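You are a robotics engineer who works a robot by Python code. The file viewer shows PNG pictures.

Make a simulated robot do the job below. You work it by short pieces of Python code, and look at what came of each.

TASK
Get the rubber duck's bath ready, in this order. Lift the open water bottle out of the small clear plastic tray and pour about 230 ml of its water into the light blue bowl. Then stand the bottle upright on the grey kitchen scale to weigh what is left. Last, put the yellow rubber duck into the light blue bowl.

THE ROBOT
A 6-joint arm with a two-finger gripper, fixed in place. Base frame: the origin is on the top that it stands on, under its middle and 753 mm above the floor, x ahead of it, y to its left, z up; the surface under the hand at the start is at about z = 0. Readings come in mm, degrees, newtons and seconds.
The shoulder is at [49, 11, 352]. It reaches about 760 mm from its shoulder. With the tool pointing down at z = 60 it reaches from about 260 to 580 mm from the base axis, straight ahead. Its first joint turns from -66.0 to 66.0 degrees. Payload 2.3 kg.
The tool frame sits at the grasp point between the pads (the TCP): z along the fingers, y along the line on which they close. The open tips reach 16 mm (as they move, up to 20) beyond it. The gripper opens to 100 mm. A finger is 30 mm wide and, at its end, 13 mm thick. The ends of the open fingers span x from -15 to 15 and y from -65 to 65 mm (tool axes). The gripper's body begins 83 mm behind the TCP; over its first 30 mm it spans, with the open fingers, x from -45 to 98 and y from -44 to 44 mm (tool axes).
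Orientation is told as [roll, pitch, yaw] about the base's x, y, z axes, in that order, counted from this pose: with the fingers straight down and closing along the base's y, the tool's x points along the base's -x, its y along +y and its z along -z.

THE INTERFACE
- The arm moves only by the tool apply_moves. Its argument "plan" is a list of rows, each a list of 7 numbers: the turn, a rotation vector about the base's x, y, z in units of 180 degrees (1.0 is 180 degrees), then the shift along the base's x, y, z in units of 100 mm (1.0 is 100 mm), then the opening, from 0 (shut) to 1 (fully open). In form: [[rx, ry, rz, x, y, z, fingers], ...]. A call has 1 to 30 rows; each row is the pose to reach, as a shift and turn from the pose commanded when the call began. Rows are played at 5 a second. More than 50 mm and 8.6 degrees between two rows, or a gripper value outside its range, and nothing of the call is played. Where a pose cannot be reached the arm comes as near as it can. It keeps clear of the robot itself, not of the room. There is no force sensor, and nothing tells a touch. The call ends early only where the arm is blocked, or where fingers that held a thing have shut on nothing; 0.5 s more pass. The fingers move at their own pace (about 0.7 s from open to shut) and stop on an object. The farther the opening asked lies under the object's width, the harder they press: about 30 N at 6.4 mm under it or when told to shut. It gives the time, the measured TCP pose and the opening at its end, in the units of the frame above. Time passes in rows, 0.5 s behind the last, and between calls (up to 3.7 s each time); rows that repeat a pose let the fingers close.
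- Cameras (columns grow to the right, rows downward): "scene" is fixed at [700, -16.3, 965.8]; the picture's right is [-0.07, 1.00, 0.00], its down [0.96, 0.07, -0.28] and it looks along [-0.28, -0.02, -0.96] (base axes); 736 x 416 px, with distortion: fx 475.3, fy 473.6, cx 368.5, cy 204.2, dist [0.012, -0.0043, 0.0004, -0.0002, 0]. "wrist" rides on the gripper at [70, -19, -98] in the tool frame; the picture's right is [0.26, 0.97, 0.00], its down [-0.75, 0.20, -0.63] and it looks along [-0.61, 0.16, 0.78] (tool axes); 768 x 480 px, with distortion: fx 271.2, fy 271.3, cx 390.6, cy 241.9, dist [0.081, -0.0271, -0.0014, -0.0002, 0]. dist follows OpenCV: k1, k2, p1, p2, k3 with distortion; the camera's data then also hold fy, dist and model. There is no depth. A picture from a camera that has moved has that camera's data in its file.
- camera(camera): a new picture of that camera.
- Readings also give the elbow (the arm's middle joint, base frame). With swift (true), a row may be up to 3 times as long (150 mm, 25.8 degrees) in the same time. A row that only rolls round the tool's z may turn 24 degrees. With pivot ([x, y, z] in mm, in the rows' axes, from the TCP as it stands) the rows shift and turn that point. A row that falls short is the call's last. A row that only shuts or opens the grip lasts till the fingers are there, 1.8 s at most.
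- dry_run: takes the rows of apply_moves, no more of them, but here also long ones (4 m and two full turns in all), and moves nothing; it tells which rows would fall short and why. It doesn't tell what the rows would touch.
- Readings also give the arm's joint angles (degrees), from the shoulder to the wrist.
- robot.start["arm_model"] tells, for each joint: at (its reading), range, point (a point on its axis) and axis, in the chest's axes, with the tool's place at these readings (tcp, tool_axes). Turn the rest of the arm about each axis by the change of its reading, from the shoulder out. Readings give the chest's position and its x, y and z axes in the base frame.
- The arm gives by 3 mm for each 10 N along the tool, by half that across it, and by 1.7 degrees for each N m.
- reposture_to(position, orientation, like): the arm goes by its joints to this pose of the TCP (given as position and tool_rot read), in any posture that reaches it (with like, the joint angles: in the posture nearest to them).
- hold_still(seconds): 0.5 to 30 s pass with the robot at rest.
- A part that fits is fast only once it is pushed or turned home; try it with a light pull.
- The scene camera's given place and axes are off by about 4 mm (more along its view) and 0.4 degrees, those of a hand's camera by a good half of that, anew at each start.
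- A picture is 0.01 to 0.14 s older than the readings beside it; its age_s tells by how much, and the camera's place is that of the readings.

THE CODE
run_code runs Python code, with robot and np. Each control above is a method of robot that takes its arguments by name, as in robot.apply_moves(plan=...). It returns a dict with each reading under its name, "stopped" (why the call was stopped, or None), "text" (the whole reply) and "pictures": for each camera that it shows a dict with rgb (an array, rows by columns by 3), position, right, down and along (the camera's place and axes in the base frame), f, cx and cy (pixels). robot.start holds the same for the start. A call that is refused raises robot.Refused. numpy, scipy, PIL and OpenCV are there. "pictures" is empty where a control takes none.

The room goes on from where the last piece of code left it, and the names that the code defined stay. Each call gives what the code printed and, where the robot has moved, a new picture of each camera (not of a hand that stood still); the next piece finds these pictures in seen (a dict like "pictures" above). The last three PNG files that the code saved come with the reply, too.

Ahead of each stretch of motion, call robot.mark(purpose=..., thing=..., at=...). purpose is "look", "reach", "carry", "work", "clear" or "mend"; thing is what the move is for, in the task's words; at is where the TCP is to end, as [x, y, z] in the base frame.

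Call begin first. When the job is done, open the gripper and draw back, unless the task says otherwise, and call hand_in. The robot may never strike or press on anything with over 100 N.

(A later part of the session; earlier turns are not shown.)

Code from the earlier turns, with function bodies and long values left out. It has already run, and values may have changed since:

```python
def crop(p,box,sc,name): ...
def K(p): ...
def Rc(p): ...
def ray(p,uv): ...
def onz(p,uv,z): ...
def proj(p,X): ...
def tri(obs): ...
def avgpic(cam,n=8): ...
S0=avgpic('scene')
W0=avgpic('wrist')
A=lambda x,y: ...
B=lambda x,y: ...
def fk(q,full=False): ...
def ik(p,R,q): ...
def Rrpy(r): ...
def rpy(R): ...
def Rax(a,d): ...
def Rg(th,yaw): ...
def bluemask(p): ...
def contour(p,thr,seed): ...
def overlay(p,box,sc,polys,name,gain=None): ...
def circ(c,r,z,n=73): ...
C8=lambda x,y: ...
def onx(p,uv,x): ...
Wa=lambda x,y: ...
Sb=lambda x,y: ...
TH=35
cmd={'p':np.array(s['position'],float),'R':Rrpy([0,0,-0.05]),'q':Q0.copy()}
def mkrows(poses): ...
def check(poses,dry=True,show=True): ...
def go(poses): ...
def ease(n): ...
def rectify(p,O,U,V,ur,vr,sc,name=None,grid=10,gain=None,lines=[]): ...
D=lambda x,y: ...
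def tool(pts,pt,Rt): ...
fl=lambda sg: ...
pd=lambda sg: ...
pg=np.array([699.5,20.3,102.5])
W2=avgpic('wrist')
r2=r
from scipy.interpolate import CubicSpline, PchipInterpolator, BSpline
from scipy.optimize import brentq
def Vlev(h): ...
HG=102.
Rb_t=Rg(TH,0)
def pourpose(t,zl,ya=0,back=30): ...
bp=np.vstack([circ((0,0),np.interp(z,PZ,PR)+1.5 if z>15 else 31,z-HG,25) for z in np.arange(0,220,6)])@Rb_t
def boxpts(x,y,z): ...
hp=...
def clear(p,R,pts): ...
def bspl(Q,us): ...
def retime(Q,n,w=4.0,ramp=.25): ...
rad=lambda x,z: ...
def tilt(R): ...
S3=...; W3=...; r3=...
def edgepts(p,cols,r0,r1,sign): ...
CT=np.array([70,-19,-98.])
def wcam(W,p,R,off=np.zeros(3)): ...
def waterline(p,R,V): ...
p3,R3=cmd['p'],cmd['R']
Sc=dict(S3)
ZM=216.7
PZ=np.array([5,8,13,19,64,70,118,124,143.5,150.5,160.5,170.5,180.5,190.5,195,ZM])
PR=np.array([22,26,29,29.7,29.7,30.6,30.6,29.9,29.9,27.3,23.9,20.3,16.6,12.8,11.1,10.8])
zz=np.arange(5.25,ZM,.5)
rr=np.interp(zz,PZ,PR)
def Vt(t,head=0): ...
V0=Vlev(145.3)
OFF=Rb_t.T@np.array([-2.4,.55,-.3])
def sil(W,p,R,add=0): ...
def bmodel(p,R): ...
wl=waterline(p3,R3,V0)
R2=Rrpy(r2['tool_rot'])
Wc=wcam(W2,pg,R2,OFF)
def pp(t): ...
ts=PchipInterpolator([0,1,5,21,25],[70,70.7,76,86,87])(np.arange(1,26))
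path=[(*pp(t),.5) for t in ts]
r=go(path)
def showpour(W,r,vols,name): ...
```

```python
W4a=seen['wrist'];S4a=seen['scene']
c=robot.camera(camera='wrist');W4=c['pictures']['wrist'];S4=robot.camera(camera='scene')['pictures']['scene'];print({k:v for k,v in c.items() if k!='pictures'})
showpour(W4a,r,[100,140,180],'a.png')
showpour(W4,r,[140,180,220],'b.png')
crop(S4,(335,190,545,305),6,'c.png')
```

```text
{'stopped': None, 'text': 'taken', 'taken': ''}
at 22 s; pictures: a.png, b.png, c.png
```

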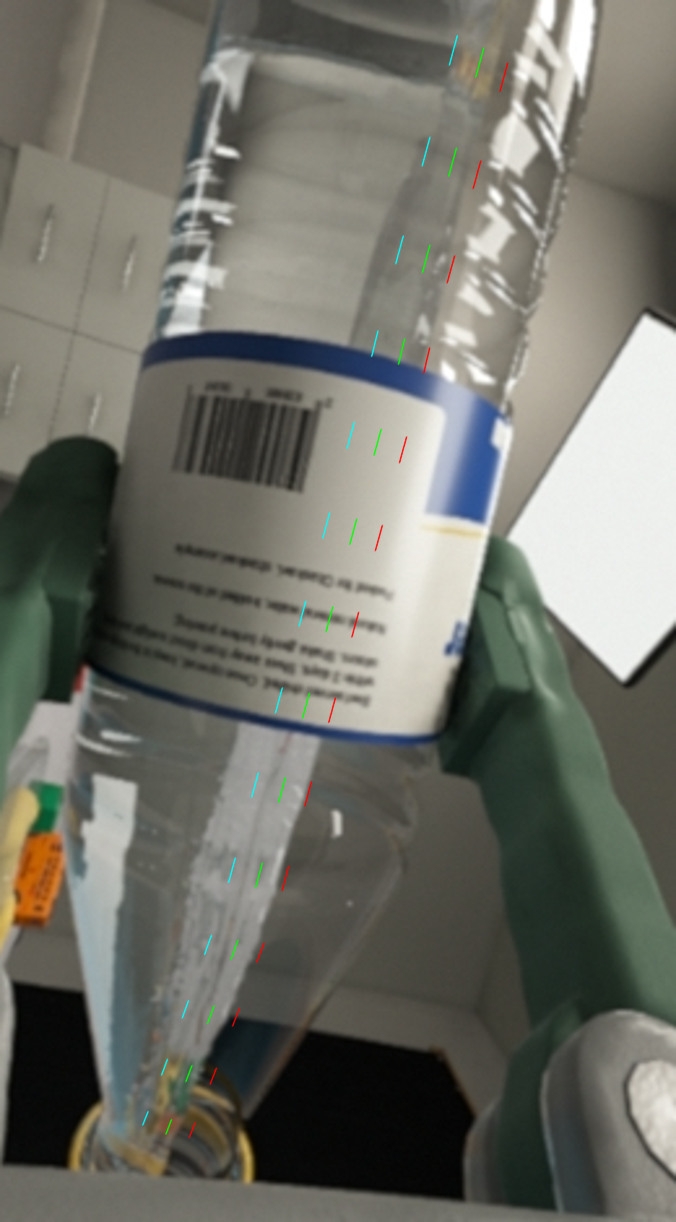

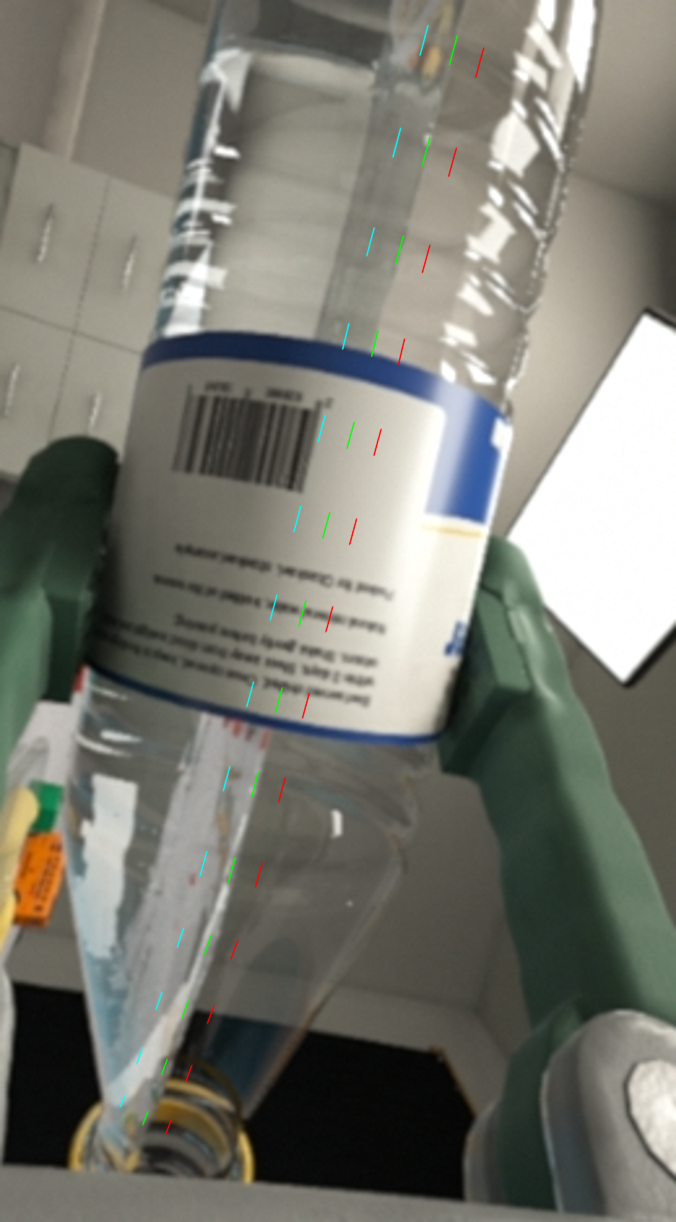

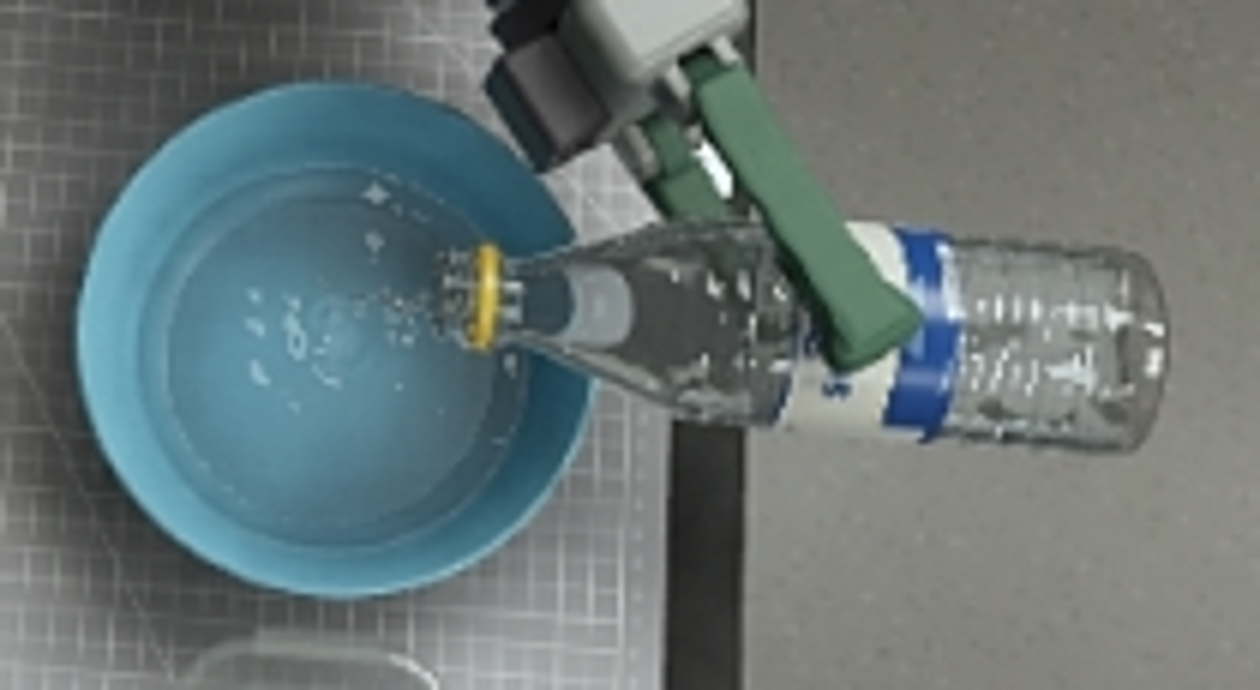

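```python
W5a=robot.camera(camera='wrist')['pictures']['wrist'];showpour(W5a,r,[160,190,220],'a.png')
path=[(*pp(87+2*u),.5) for u in ease(6)]
robot.mark(purpose='work',thing='open water bottle: pour into the light blue bowl',at=[float(x) for x in path[-1][0]])
r=go(path)
r=robot.hold_still(seconds=2.5);r5=r;print(r['clock'],r['tool_rot'],tilt(Rrpy(r['tool_rot'])))
W5=robot.camera(camera='wrist')['pictures']['wrist'];S5=robot.camera(camera='scene')['pictures']['scene']
showpour(W5,r,[200,230,260],'b.png')
crop(S5,(335,190,545,305),6,'c.png')
```

```text
clock: 27.7
position: [518.1, 161.1, 123.0]
tool_rot: [89.4, -0.6, -55.1]
grip_width: 59.6
joint angles: [-6.5, 81.7, 0.0, 104.9, -28.5, -95.2, 86.2]
elbow: [344.6, 39.4, 369.5]
joints allow a turn about the tool's z of: [80.0, -250.0]
chest position: [0.3, -0.1, 352.4]
chest axes: [[1.0, 0.0, 0.0], [0.0, 1.0, 0.0], [0.0, 0.0, 1.0]]
cmd [519.  160.7 121.5] [ 89.4  -0.8 -55. ] stopped None
30.3 [89.4, -0.6, -55.1] 89.1643674298153
at 31 s; pictures: scene, wrist, a.png, b.png, c.png
```

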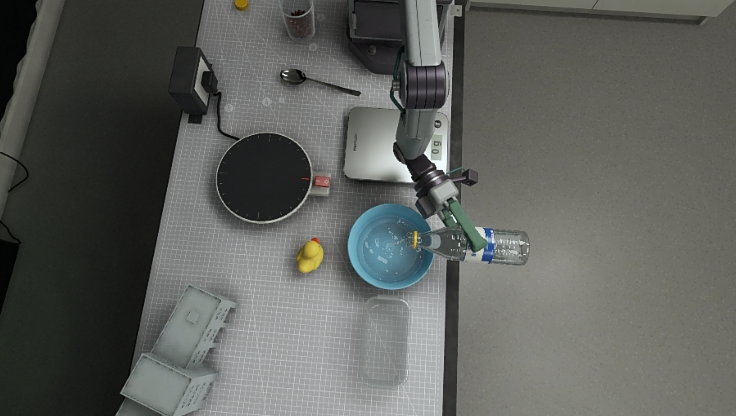

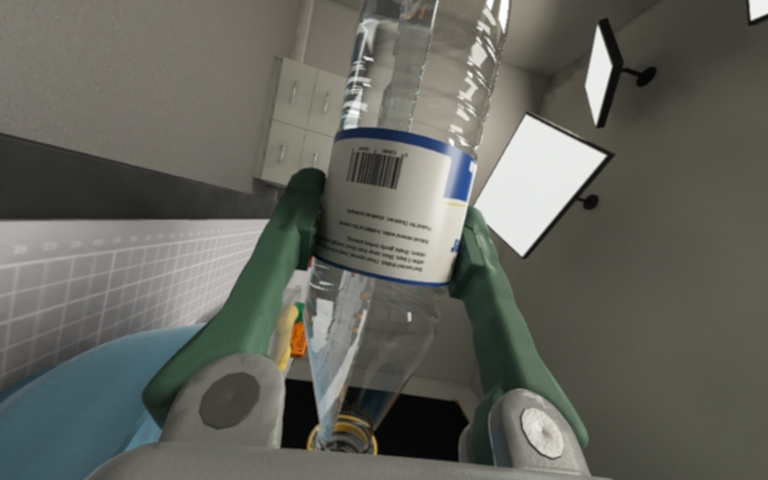

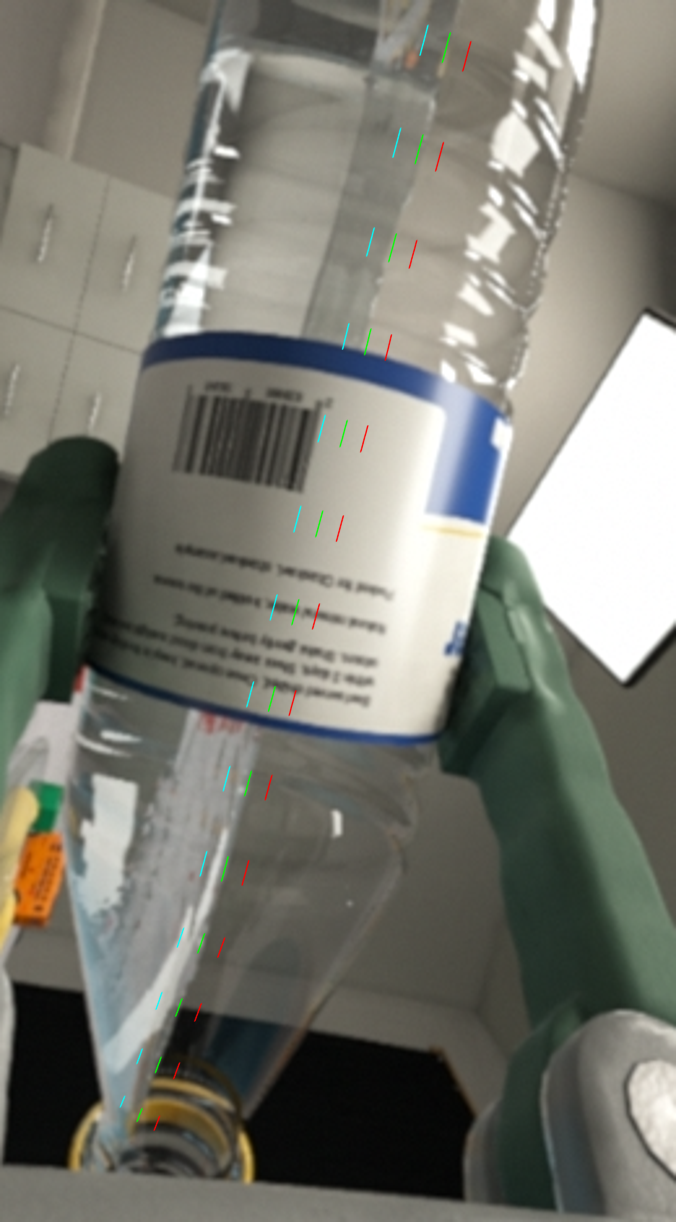

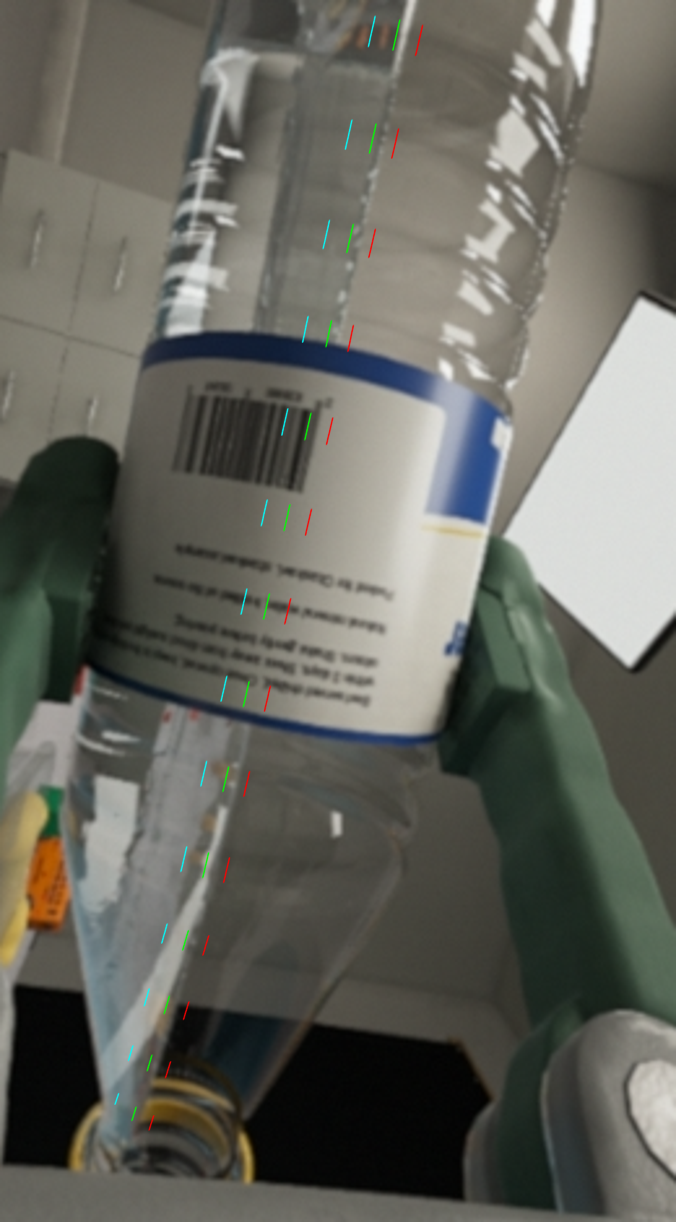

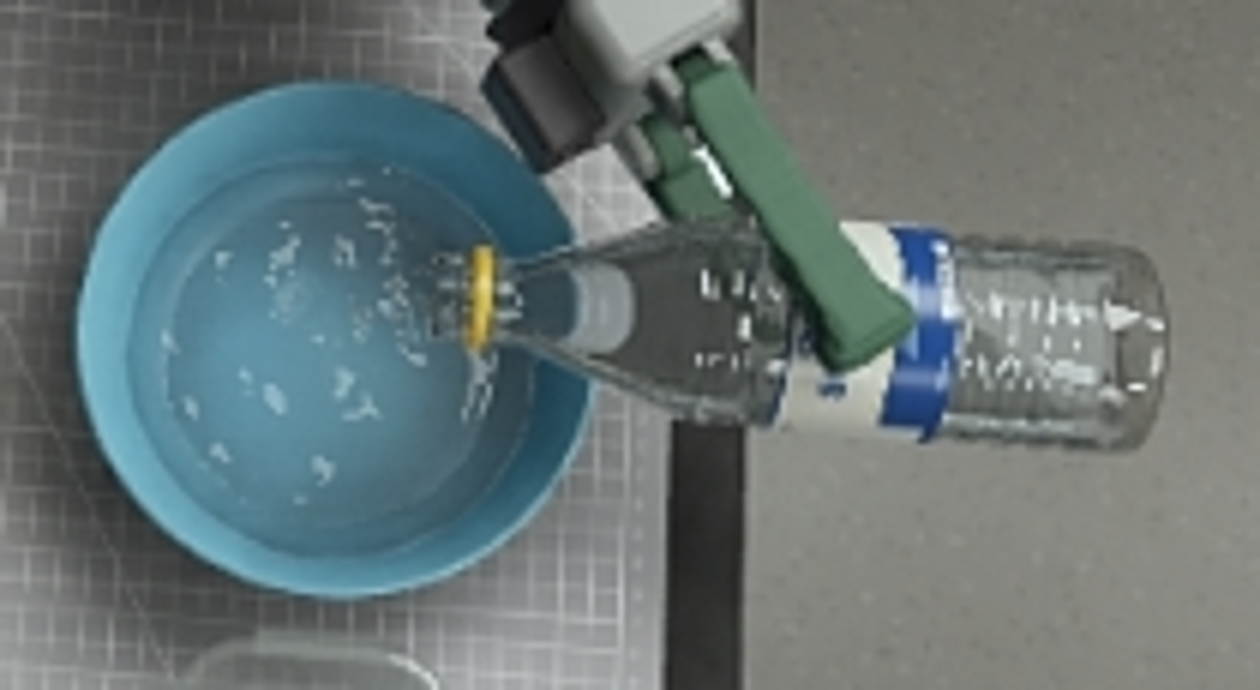

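```python
W6a=robot.camera(camera='wrist')['pictures']['wrist'];showpour(W6a,r,[200,230,260],'a.png')
path=[(*pourpose(89-19*u,112.5+(165-112.5)*u,back=25),.5) for u in ease(7)]
robot.mark(purpose='work',thing='open water bottle: end the pour',at=[float(x) for x in path[-1][0]])
r=go(path);r6=r
```

```text
clock: 36.8
position: [518.7, 155.8, 135.1]
tool_rot: [78.1, -16.2, -53.5]
grip_width: 59.6
joint angles: [-7.0, 71.6, 0.0, 113.0, -25.8, -82.8, 71.3]
elbow: [337.4, 41.8, 419.3]
joints allow a turn about the tool's z of: [100.0, -240.0]
chest position: [0.3, -0.1, 352.4]
chest axes: [[1.0, 0.0, 0.0], [0.0, 1.0, 0.0], [0.0, 0.0, 1.0]]
cmd [519.  157.2 135.5] [ 78.2 -16.3 -53.3] stopped None
at 37 s; pictures: scene, wrist, a.png
```

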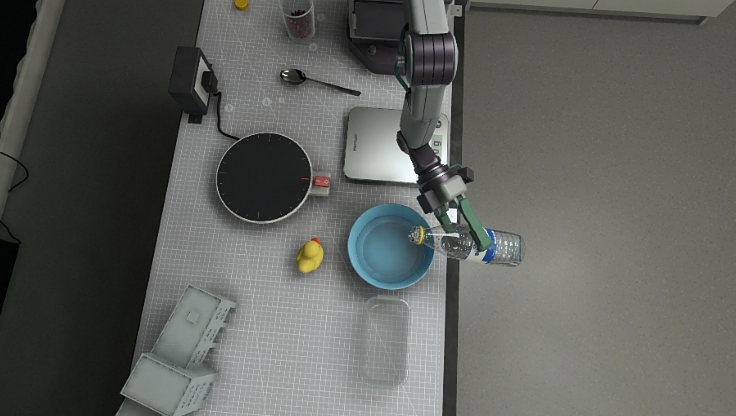

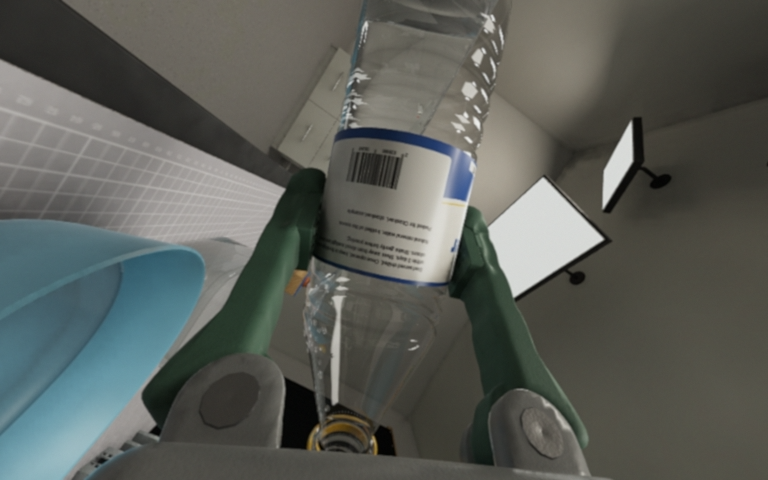

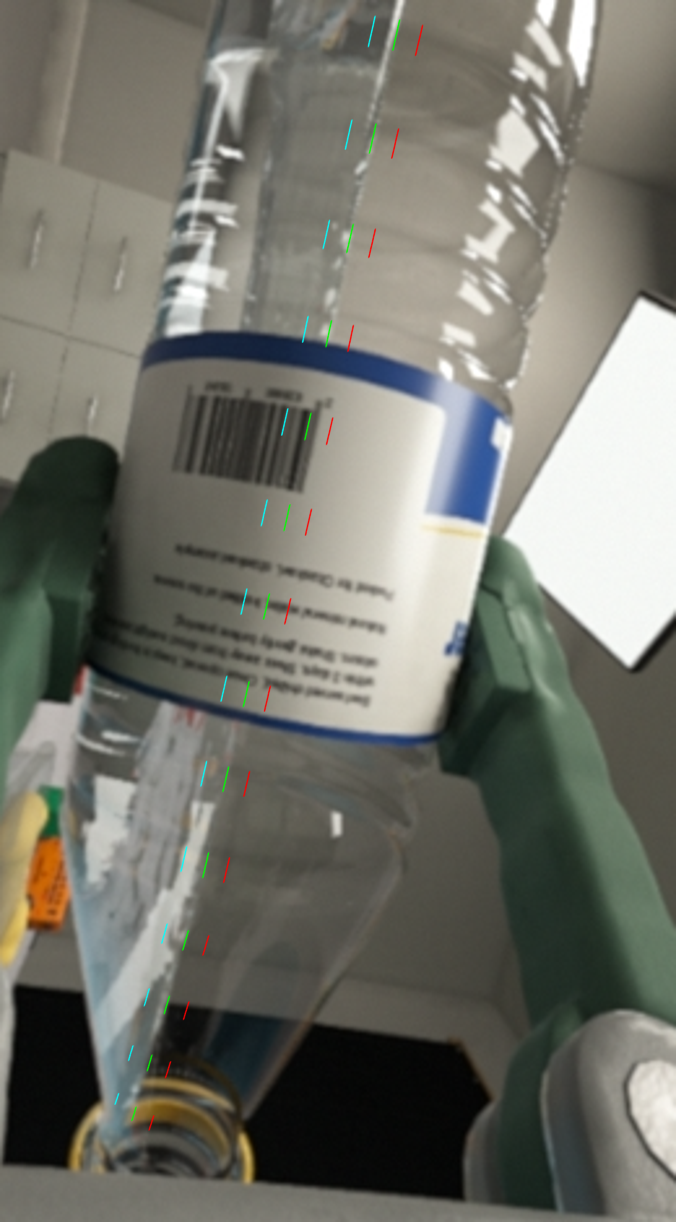

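```python
W6=avgpic('wrist');S6=avgpic('scene')
showpour(W6,r,[210,230,250],'a.png')
ia=rectify(W0,[0,0,0],[0,1,0],[-1,0,0],(-170,160),(-500,-270),4,'b.png',grid=50,gain=(60,230))
ib=rectify(S0,[0,0,0],[0,1,0],[-1,0,0],(-170,160),(-500,-270),4,'c.png',grid=50,gain=(60,230))
```

```text
Traceback (most recent call last):
  File "code18", line 2, in <module>
    showpour(W6,r,[210,230,250],'a.png')
    ~~~~~~~~^^^^^^^^^^^^^^^^^^^^^^^^^^^^
  File "code14", line 10, in showpour
    overlay(Wc,(280,0,540,470),2.6,[(waterline(p,R,V0-v)[0][k:k+8],c) for v,c in zip(vols,[(255,0,0),(0,255,0),(0,255,255)]) for k in range(0,380,24)],name)
    ~~~~~~~^^^^^^^^^^^^^^^^^^^^^^^^^^^^^^^^^^^^^^^^^^^^^^^^^^^^^^^^^^^^^^^^^^^^^^^^^^^^^^^^^^^^^^^^^^^^^^^^^^^^^^^^^^^^^^^^^^^^^^^^^^^^^^^^^^^^^^^^^^^^^^^^^
  File "code4", line 5, in overlay
    uv=(proj(p,X)+.5-np.array(box[:2]))*sc-.5
        ~~~~^^^^^
  File "code2", line 13, in proj
    return cv2.projectPoints(Xc,np.zeros(3),np.zeros(3),K(p),np.array(p['dist'],float))[0][:,0]
           ~~~~~~~~~~~~~~~~~~~~~~~~~~~~~~~~~~~~~~~~~~~~~~~~~~~~~~~~~~~~~~~~~~~~~~~~~~~~~~~^^^^^
TypeError: 'NoneType' object is not subscriptable
at 37 s; pictures: none, as the robot has not moved
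```

```python
def showpour(W,r,vols,name):
    p,R=cmd['p'],Rrpy(r['tool_rot']);Wc=wcam(W,p,R,OFF);L=[]
    for v,c in zip(vols,[(255,0,0),(0,255,0),(0,255,255)]):
        w=waterline(p,R,V0-v)[0];L+=[(w[k:k+8],c) for k in range(0,len(w)-2,24)]
    overlay(Wc,(280,0,540,300),4,L,name)
showpour(W6,r,[210,230,250],'a.png')
ia=rectify(W0,[0,0,0],[0,1,0],[-1,0,0],(-170,160),(-500,-270),4,'b.png',grid=50,gain=(60,230))
ib=rectify(S0,[0,0,0],[0,1,0],[-1,0,0],(-170,160),(-500,-270),4,'c.png',grid=50,gain=(60,230))
```

```text
at 37 s; pictures: a.png, b.png, c.png
```

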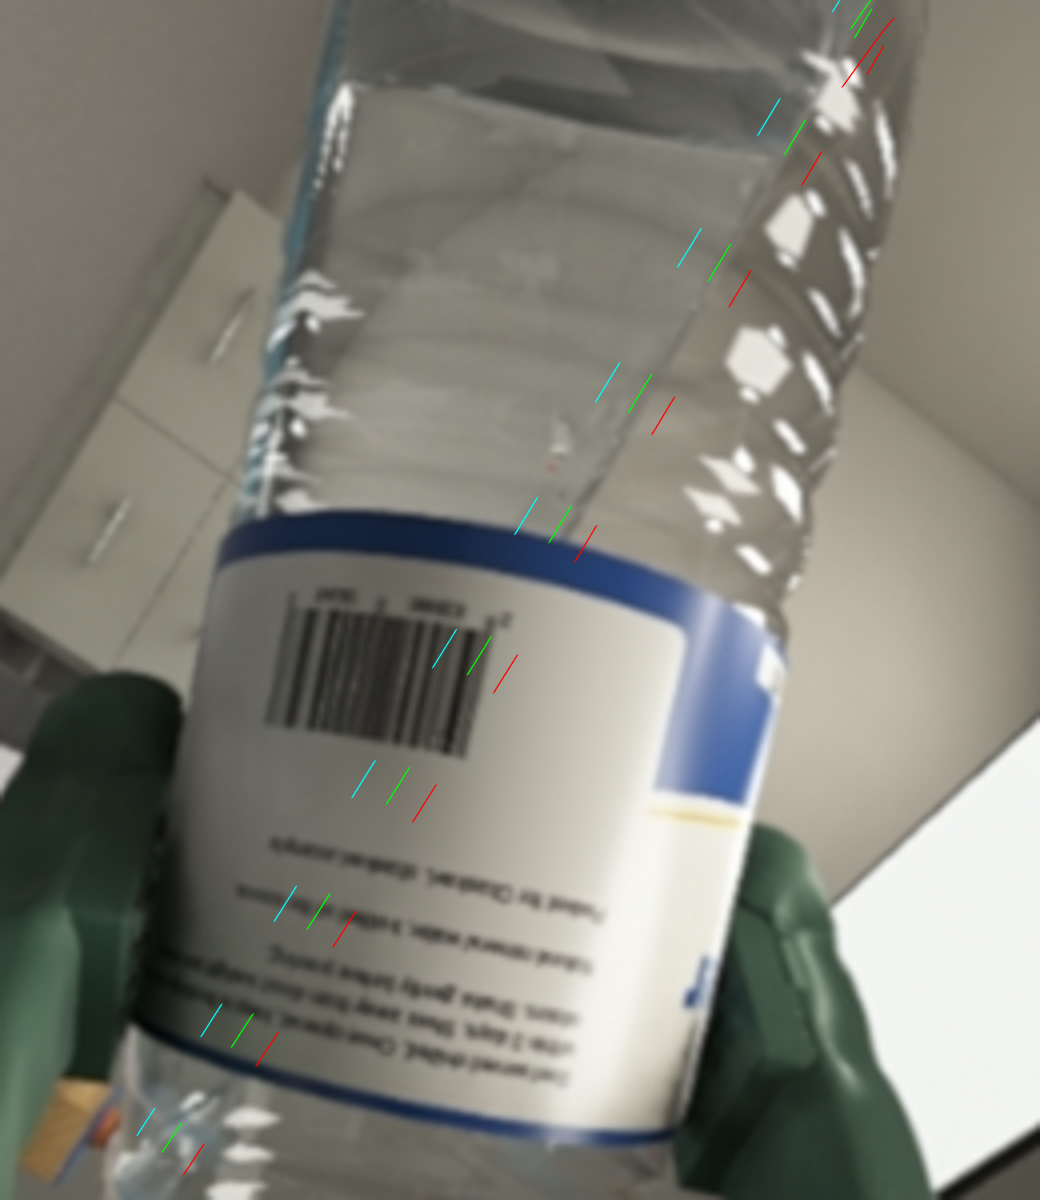

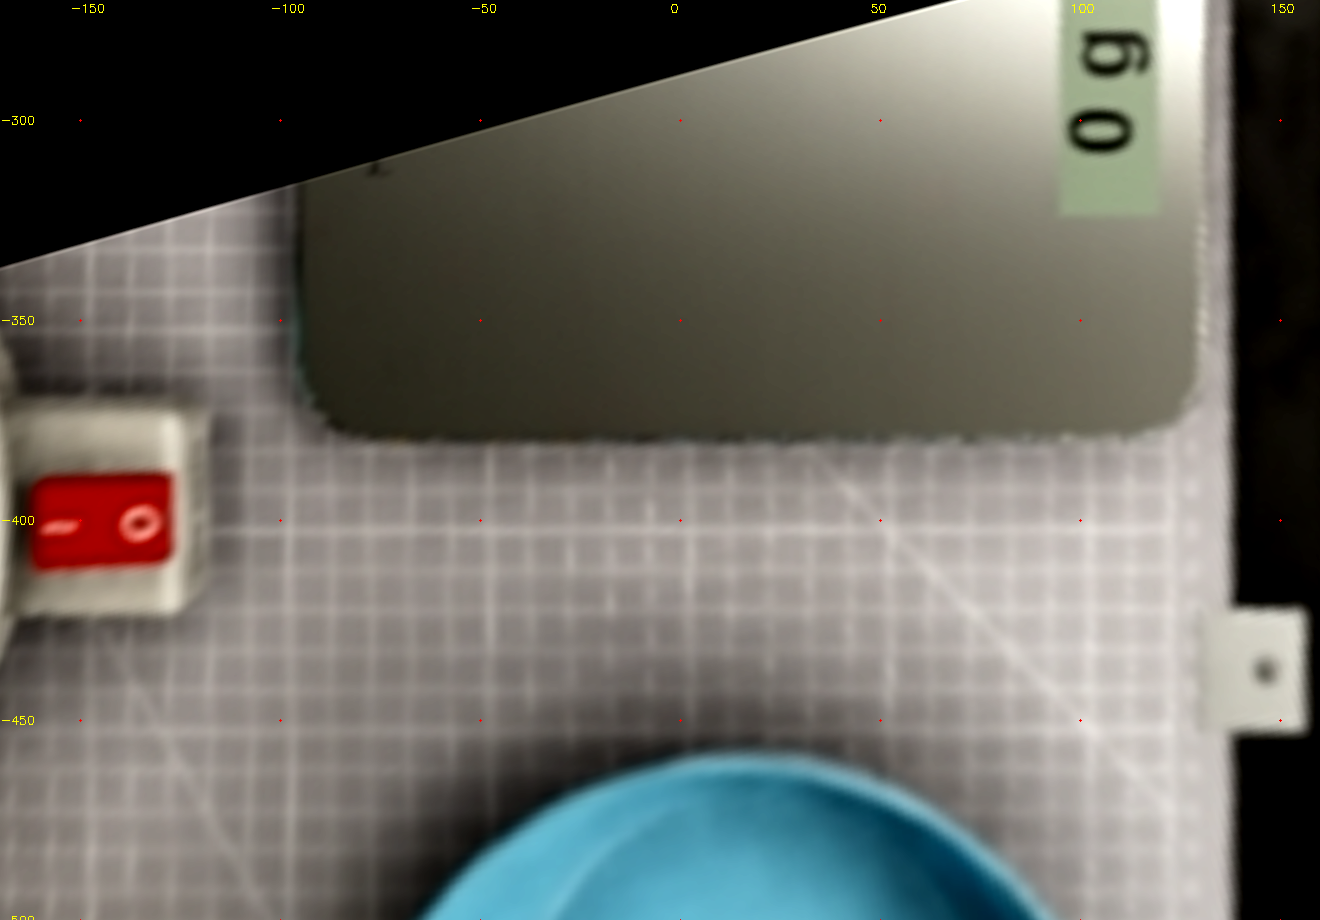

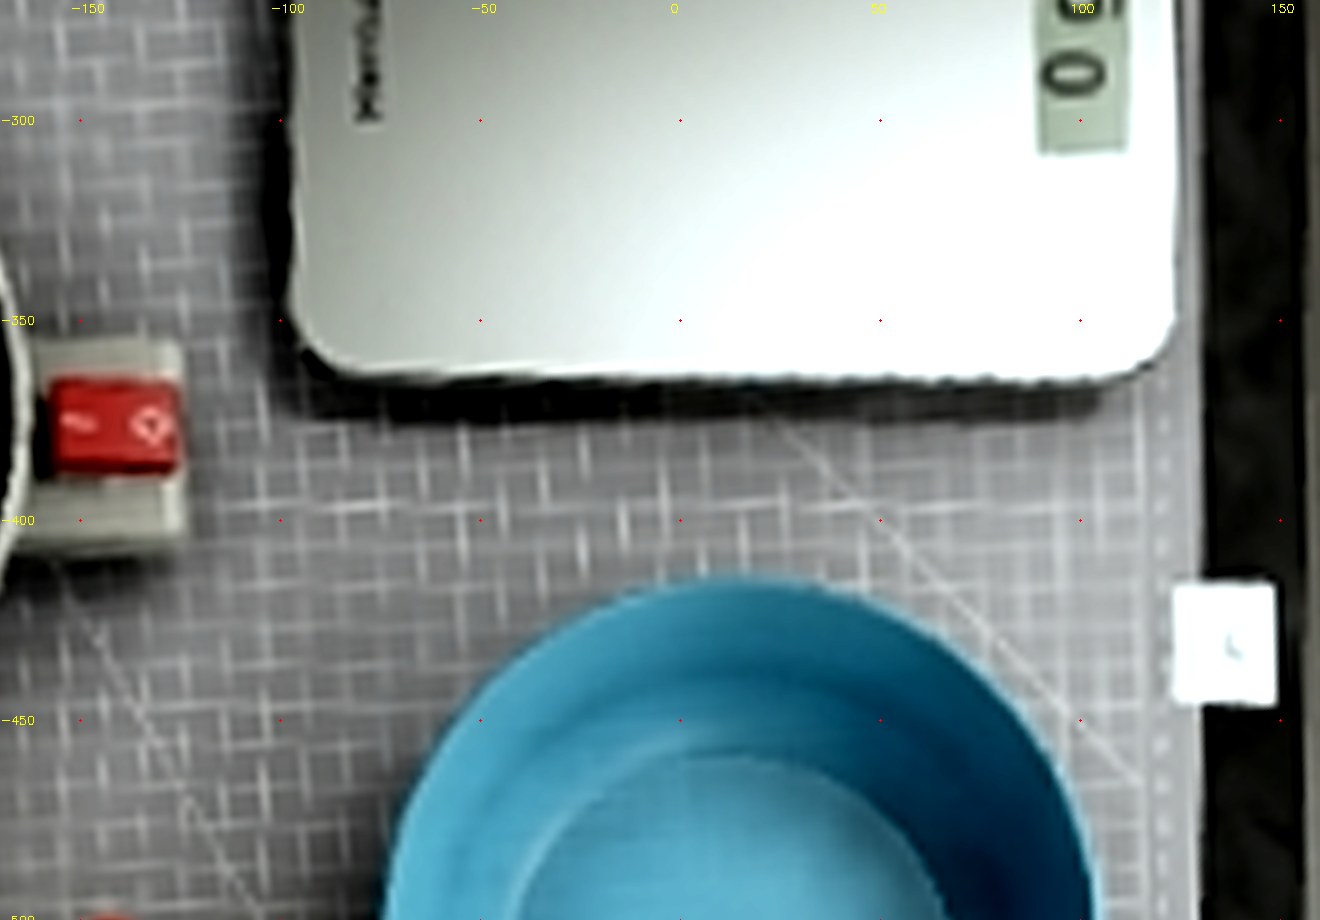

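```python
YS=75;Rs=Rg(TH,YS);ps=np.array([295,8,117.5])
q6,_=ik(cmd['p'],cmd['R'],cmd['q'])
qs1,_=ik(ps+[0,0,17],Rs,[32,50,135,-100,-52,-8]);qs2,_=ik(ps+[0,0,75],Rs,qs1)
qm,_=ik(np.array([440,135,190.]),Rax([0,0,1],30)@Rax([1,0,0],25)@Rb_t,[5,55,120,-60,-60,40])
print(qs1,qs2,qm)
path=[(*fk(q),.5) for q in retime([q6,qm,qs2,qs1],27,ramp=.25)]
check(path)
for p,R,g in path: print(round(tilt(R)),clear(p,R,bp),clear(p,R,hp))
```

```text
[  32.7   55.1  133.8 -101.4  -52.7  -10.7] [  32.7   41.6  137.5 -108.3  -55.3    1. ] [ -0.6  45.3 132.6 -46.8 -57.3  31.4]
[518.5 157.2 136.3] [ 77.9 -16.8 -52.9] q [ -7.   71.2 113.2 -26.2 -82.4  70.9] step 1.0 0.6 g 0.5 
[516.9 157.  138.7] [ 77.1 -18.2 -51.8] q [ -6.7  70.3 113.9 -27.1 -81.5  69.4] step 2.9 1.9 g 0.5 
[514.1 156.4 142.3] [ 75.8 -20.5 -49.9] q [ -6.2  68.8 115.  -28.4 -80.   67. ] step 4.7 3.0 g 0.5 
[509.9 155.  146.9] [ 73.9 -23.4 -47.2] q [ -5.5  66.9 116.5 -30.4 -78.2  64. ] step 6.3 3.9 g 0.5 
[504.4 152.6 151.9] [ 71.7 -26.8 -43.7] q [ -4.6  64.8 118.1 -32.8 -76.2  60.4] step 7.8 4.7 g 0.5 
[497.7 149.  156.8] [ 69.2 -30.3 -39.6] q [ -3.4  62.6 119.8 -35.8 -74.1  56.5] step 9.1 5.1 g 0.5 
[490.  144.4 161.3] [ 66.4 -33.8 -34.9] q [ -2.   60.5 121.4 -39.  -72.   52.6] step 10.0 5.2 g 0.5 
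[481.8 138.9 165.3] [ 63.4 -37.  -30. ] q [ -0.5  58.6 123.  -42.4 -70.1  48.8] step 10.6 5.2 g 0.5 
[473.1 132.8 168.6] [ 60.2 -40.  -24.7] q [  1.1  56.8 124.4 -45.9 -68.4  45. ] step 11.2 5.1 g 0.5 
[463.9 126.1 171.3] [ 56.7 -42.7 -19. ] q [  2.8  55.2 125.7 -49.5 -66.8  41.4] step 11.7 5.0 g 0.5 
[454.2 118.8 173.5] [ 53.  -45.2 -13.1] q [  4.6  53.7 127.  -53.2 -65.3  37.8] step 12.2 5.0 g 0.5 
[444.2 111.1 175.2] [ 49.1 -47.4  -6.8] q [  6.4  52.4 128.1 -57.  -64.   34.4] step 12.7 4.9 g 0.5 
[433.8 103.1 176.4] [ 45.  -49.2  -0.2] q [  8.4  51.3 129.1 -60.8 -62.7  31. ] step 13.2 4.8 g 0.5 
[423.   94.8 177.1] [ 40.7 -50.8   6.6] q [ 10.3  50.3 130.1 -64.7 -61.6  27.6] step 13.6 4.7 g 0.5 
[411.9  86.2 177.3] [ 36.3 -52.1  13.5] q [ 12.4  49.4 131.  -68.6 -60.5  24.3] step 14.0 4.7 g 0.5 
[400.4  77.5 177.1] [ 31.8 -53.1  20.7] q [ 14.4  48.7 131.8 -72.6 -59.5  21. ] step 14.4 4.6 g 0.5 
[388.6  68.6 176.5] [ 27.3 -53.9  27.8] q [ 16.6  48.1 132.6 -76.6 -58.6  17.7] step 14.8 4.5 g 0.5 
[376.5  59.6 175.4] [ 22.9 -54.4  35. ] q [ 18.8  47.7 133.2 -80.6 -57.7  14.5] step 15.1 4.4 g 0.5 
[364.   50.6 173.7] [ 18.6 -54.7  42. ] q [ 21.   47.5 133.8 -84.6 -56.9  11.2] step 15.5 4.4 g 0.5 
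[351.2  41.6 171.5] [ 14.5 -54.9  49. ] q [ 23.2  47.5 134.3 -88.5 -56.2   7.8] step 15.8 4.3 g 0.5 
[338.1  32.7 168.4] [ 10.6 -54.9  55.7] q [ 25.5  47.8 134.7 -92.4 -55.5   4.4] step 16.1 4.2 g 0.5 
[325.4  24.4 164.4] [  7.1 -54.9  61.9] q [ 27.7  48.4 134.9 -96.  -54.8   0.9] step 15.8 3.9 g 0.5 
[313.7  17.2 159.2] [  4.1 -54.9  67.4] q [ 29.8  49.5 134.9 -99.  -54.2  -2.5] step 14.6 3.4 g 0.5 
[304.2  11.7 152.4] [  1.8 -55.   71.6] q [  31.4   51.   134.8 -101.1  -53.7   -5.7] step 12.9 2.7 g 0.5 
[297.9   8.6 144.2] [  0.4 -55.   74.2] q [  32.4   52.9  134.4 -101.9  -53.2   -8.5] step 10.8 1.6 g 0.5 
[295.4   7.9 137.1] [  0. -55.  75.] q [  32.7   54.6  134.  -101.7  -52.9  -10.2] step 7.6 0.5 g 0.5 
[295.    8.  134.5] [  0. -55.  75.] q [  32.7   55.1  133.8 -101.4  -52.7  -10.7] step 2.6 0.0 g 0.5 
every row is in reach
69 (53, 115, 146) (33, 108, 65)
68 (56, 118, 146) (35, 109, 66)
65 (59, 123, 145) (39, 110, 66)
62 (63, 129, 142) (44, 113, 65)
58 (67, 137, 137) (47, 116, 64)
54 (69, 143, 129) (49, 120, 66)
50 (69, 150, 118) (50, 125, 70)
46 (68, 156, 104) (51, 130, 73)
42 (65, 161, 90) (53, 136, 77)
38 (61, 166, 76) (56, 143, 80)
34 (57, 171, 65) (59, 150, 83)
31 (53, 177, 56) (63, 157, 86)
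28 (50, 183, 51) (66, 165, 89)
25 (48, 189, 48) (68, 174, 91)
22 (47, 196, 45) (71, 182, 93)
19 (47, 204, 42) (73, 192, 96)
16 (49, 212, 41) (75, 201, 97)
13 (53, 222, 39) (77, 211, 99)
11 (59, 232, 38) (80, 221, 99)
8 (67, 242, 36) (83, 231, 100)
6 (75, 252, 34) (88, 242, 99)
4 (84, 262, 30) (93, 251, 98)
2 (93, 271, 26) (97, 260, 95)
1 (100, 278, 20) (100, 267, 89)
0 (105, 283, 12) (101, 270, 80)
0 (108, 285, 5) (99, 271, 73)
0 (108, 286, 2) (98, 271, 71)
at 37 s; pictures: scene, wrist
```

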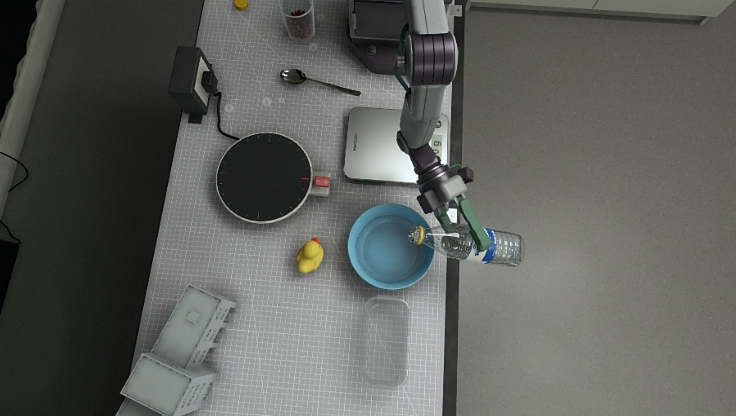

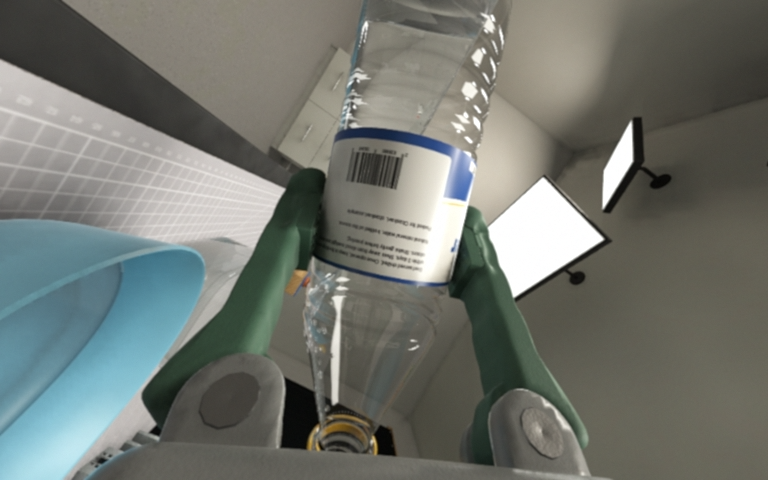

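```python
robot.mark(purpose='carry',thing='water bottle onto the grey kitchen scale',at=[float(x) for x in ps])
path=[(*fk(q),.5) for q in retime([q6,qm,qs2,qs1],24,ramp=.25)]
r=go(path);r7=r
W7=avgpic('wrist');S7=avgpic('scene')
p7,R7=cmd['p'],Rrpy(r['tool_rot']);print(tilt(R7),W7['position'],p7+R7@CT)
Wc=wcam(W7,p7,R7,OFF)
lev=lambda v:brentq(lambda h:Vlev(h)-(V0-v),10,200)
print([lev(v) for v in (210,230,250)])
overlay(Wc,(280,0,540,300),4,bmodel(p7,R7)[:2]+[(circ(p7[:2],29.7,lev(230)+p7[2]-HG),(0,255,0))],'a.png')
crop(S7,(280,70,470,240),6,'b.png')
```

```text
clock: 42.0
position: [294.6, 6.2, 133.1]
tool_rot: [0.2, -54.9, 74.8]
grip_width: 59.6
joint angles: [33.0, 55.0, 0.0, 133.7, -101.7, -52.6, -10.3]
elbow: [257.9, -168.3, 499.8]
joints allow a turn about the tool's z of: [180.0, -160.0]
chest position: [0.3, -0.1, 352.4]
chest axes: [[1.0, 0.0, 0.0], [0.0, 1.0, 0.0], [0.0, 0.0, 1.0]]
cmd [295.    8.  134.5] [  0. -55.  75.] stopped None
0.1522904338870104 [ 281.2 -114.9  131.8] [ 282.1 -113.2  133.5]
[72.77336065800478, 65.89211310361404, 58.693291756938336]
at 42 s; pictures: scene, wrist, a.png, b.png
```

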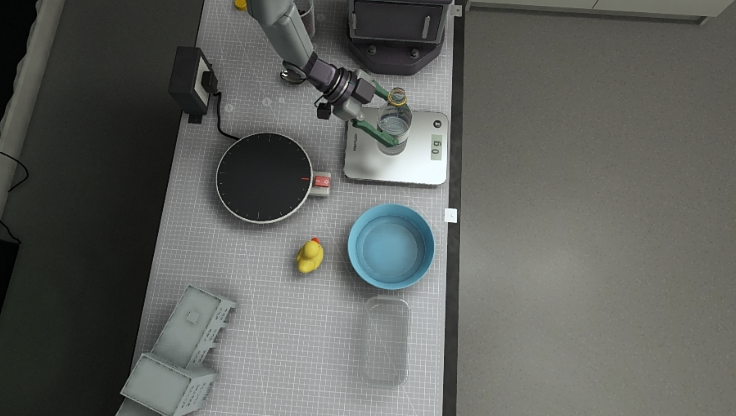

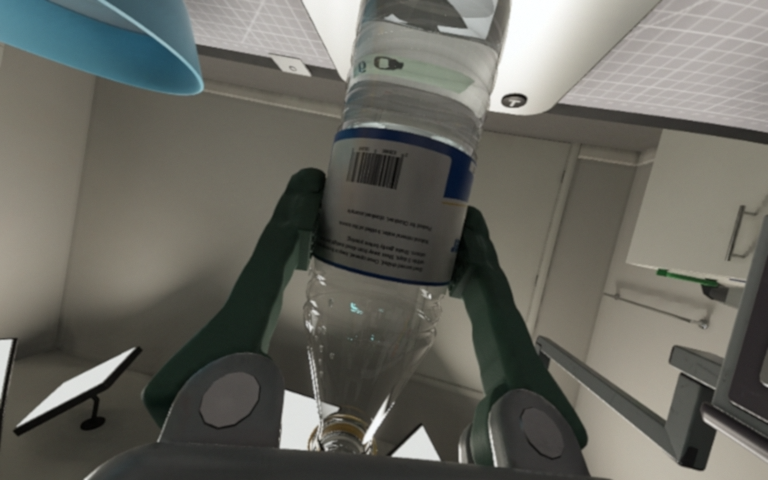

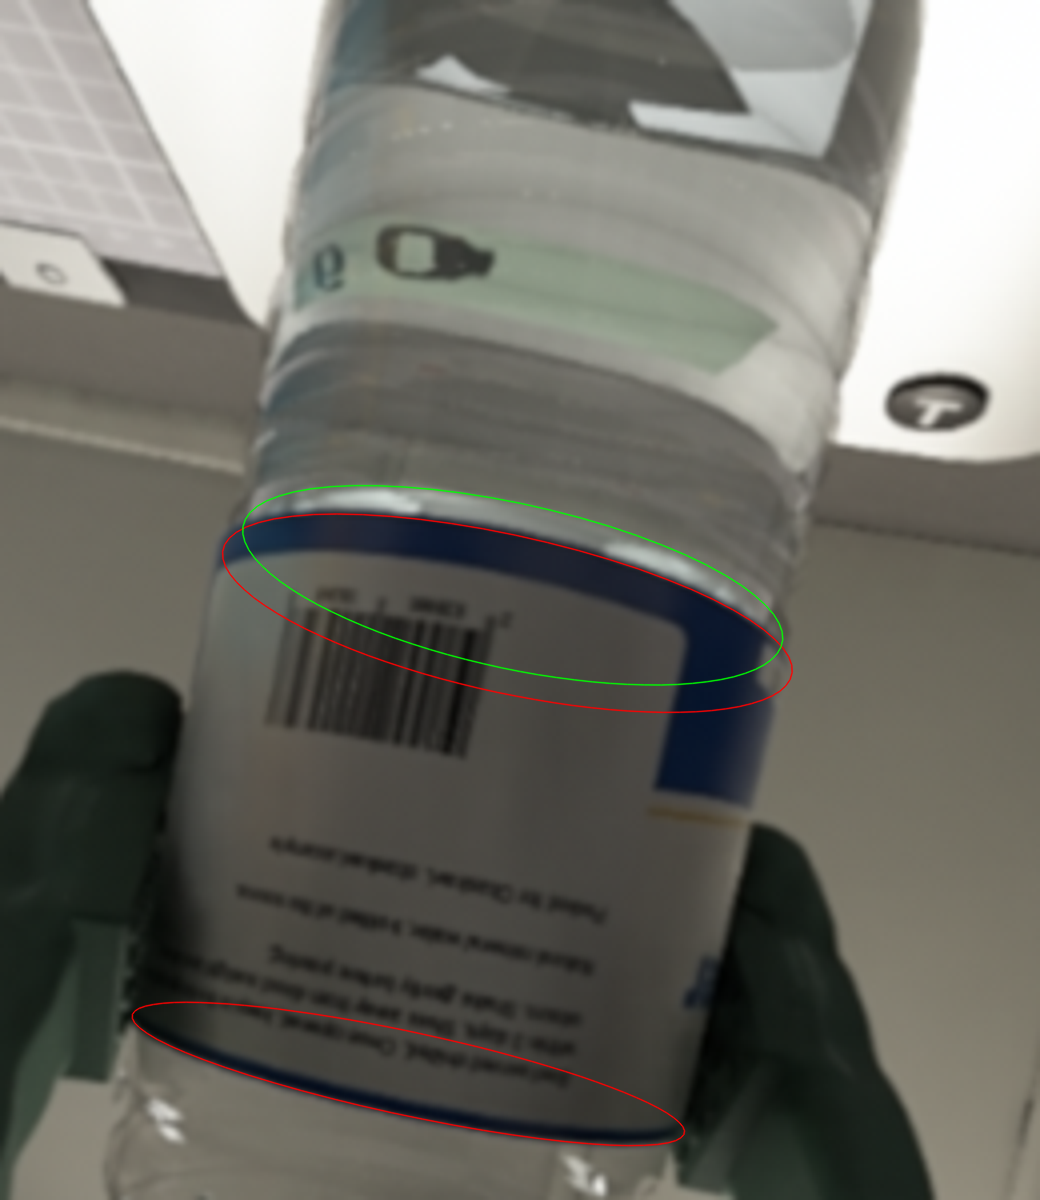

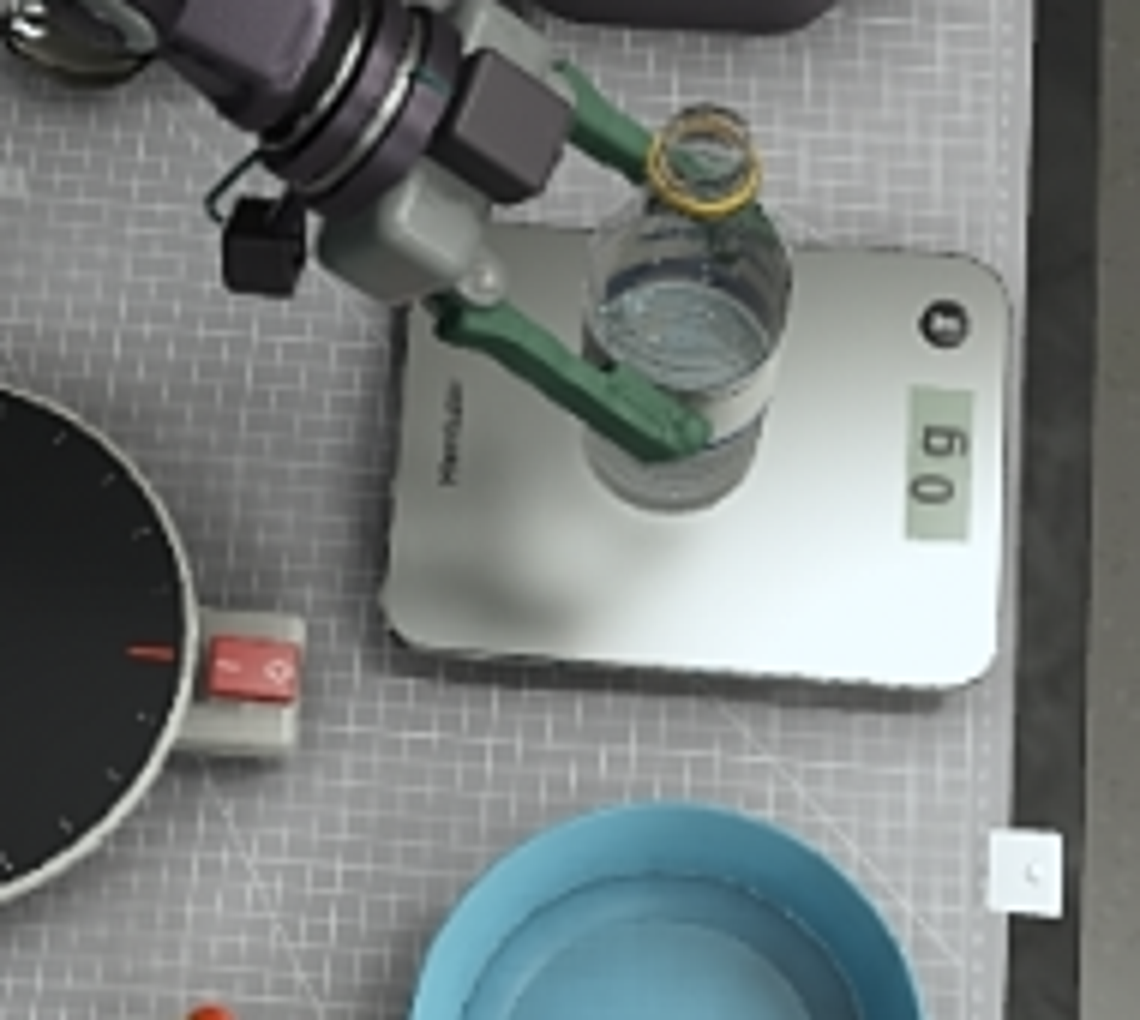

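```python
def ony(p,uv,y):
    o,d=ray(p,uv); return o+d*(y-o[1])/d[1]
E=lambda x,y:(280+x/4-.5,y/4-.5)
print('mat edge',ony(W7,E(160,265),138.5),ony(W7,(600,108.5),138.5))
print('scale edge',ony(W7,E(880,447),127.1))
print('clip',tri([(W7,E(50,272)),(W0,Wa(1149,591))]))
print('scale side',onx(W7,E(160,142),375),onx(W7,(600,65),211))
Sc=dict(S0);Sc['position']=S0['position']+np.array([6,6.5,0])
print('button',tri([(W7,E(937,407)),(Sc,Sb(944,143))]))
Sc7=dict(S7);Sc7['position']=Sc['position']
pm=np.array(r['position'])
overlay(Sc7,(360,75,430,170),11,bmodel(pm,R7)+[(circ(pm[:2],27,pm[2]-99),(0,255,0))],'a.png')
Scd=dict(S0);Scd['position']=S0['position']+np.array([5,6,0])
_=rectify(Scd,[0,0,25],[0,1,0],[-1,0,0],(-190,-80),(-595,-485),8,'b.png',grid=10)
_=rectify(W0,[0,0,25],[0,1,0],[-1,0,0],(-190,-80),(-595,-485),8,'c.png',grid=10)
```

```text
mat edge [405.4 138.5   0.6] [161.2 138.5   1.4]
scale edge [240.1 127.1  19.4]
clip (array([436.1, 146.2,   2.6]), [array([-0.6, -0.1]), array([ 0.2, -0.3])])
scale side [375.   69.4  17.6] [211.   45.   28.5]
button (array([236.7, 104.3,  21.2]), [array([-1.2, -0.9]), array([ 0.1, -0.5])])
at 42 s; pictures: a.png, b.png, c.png
```

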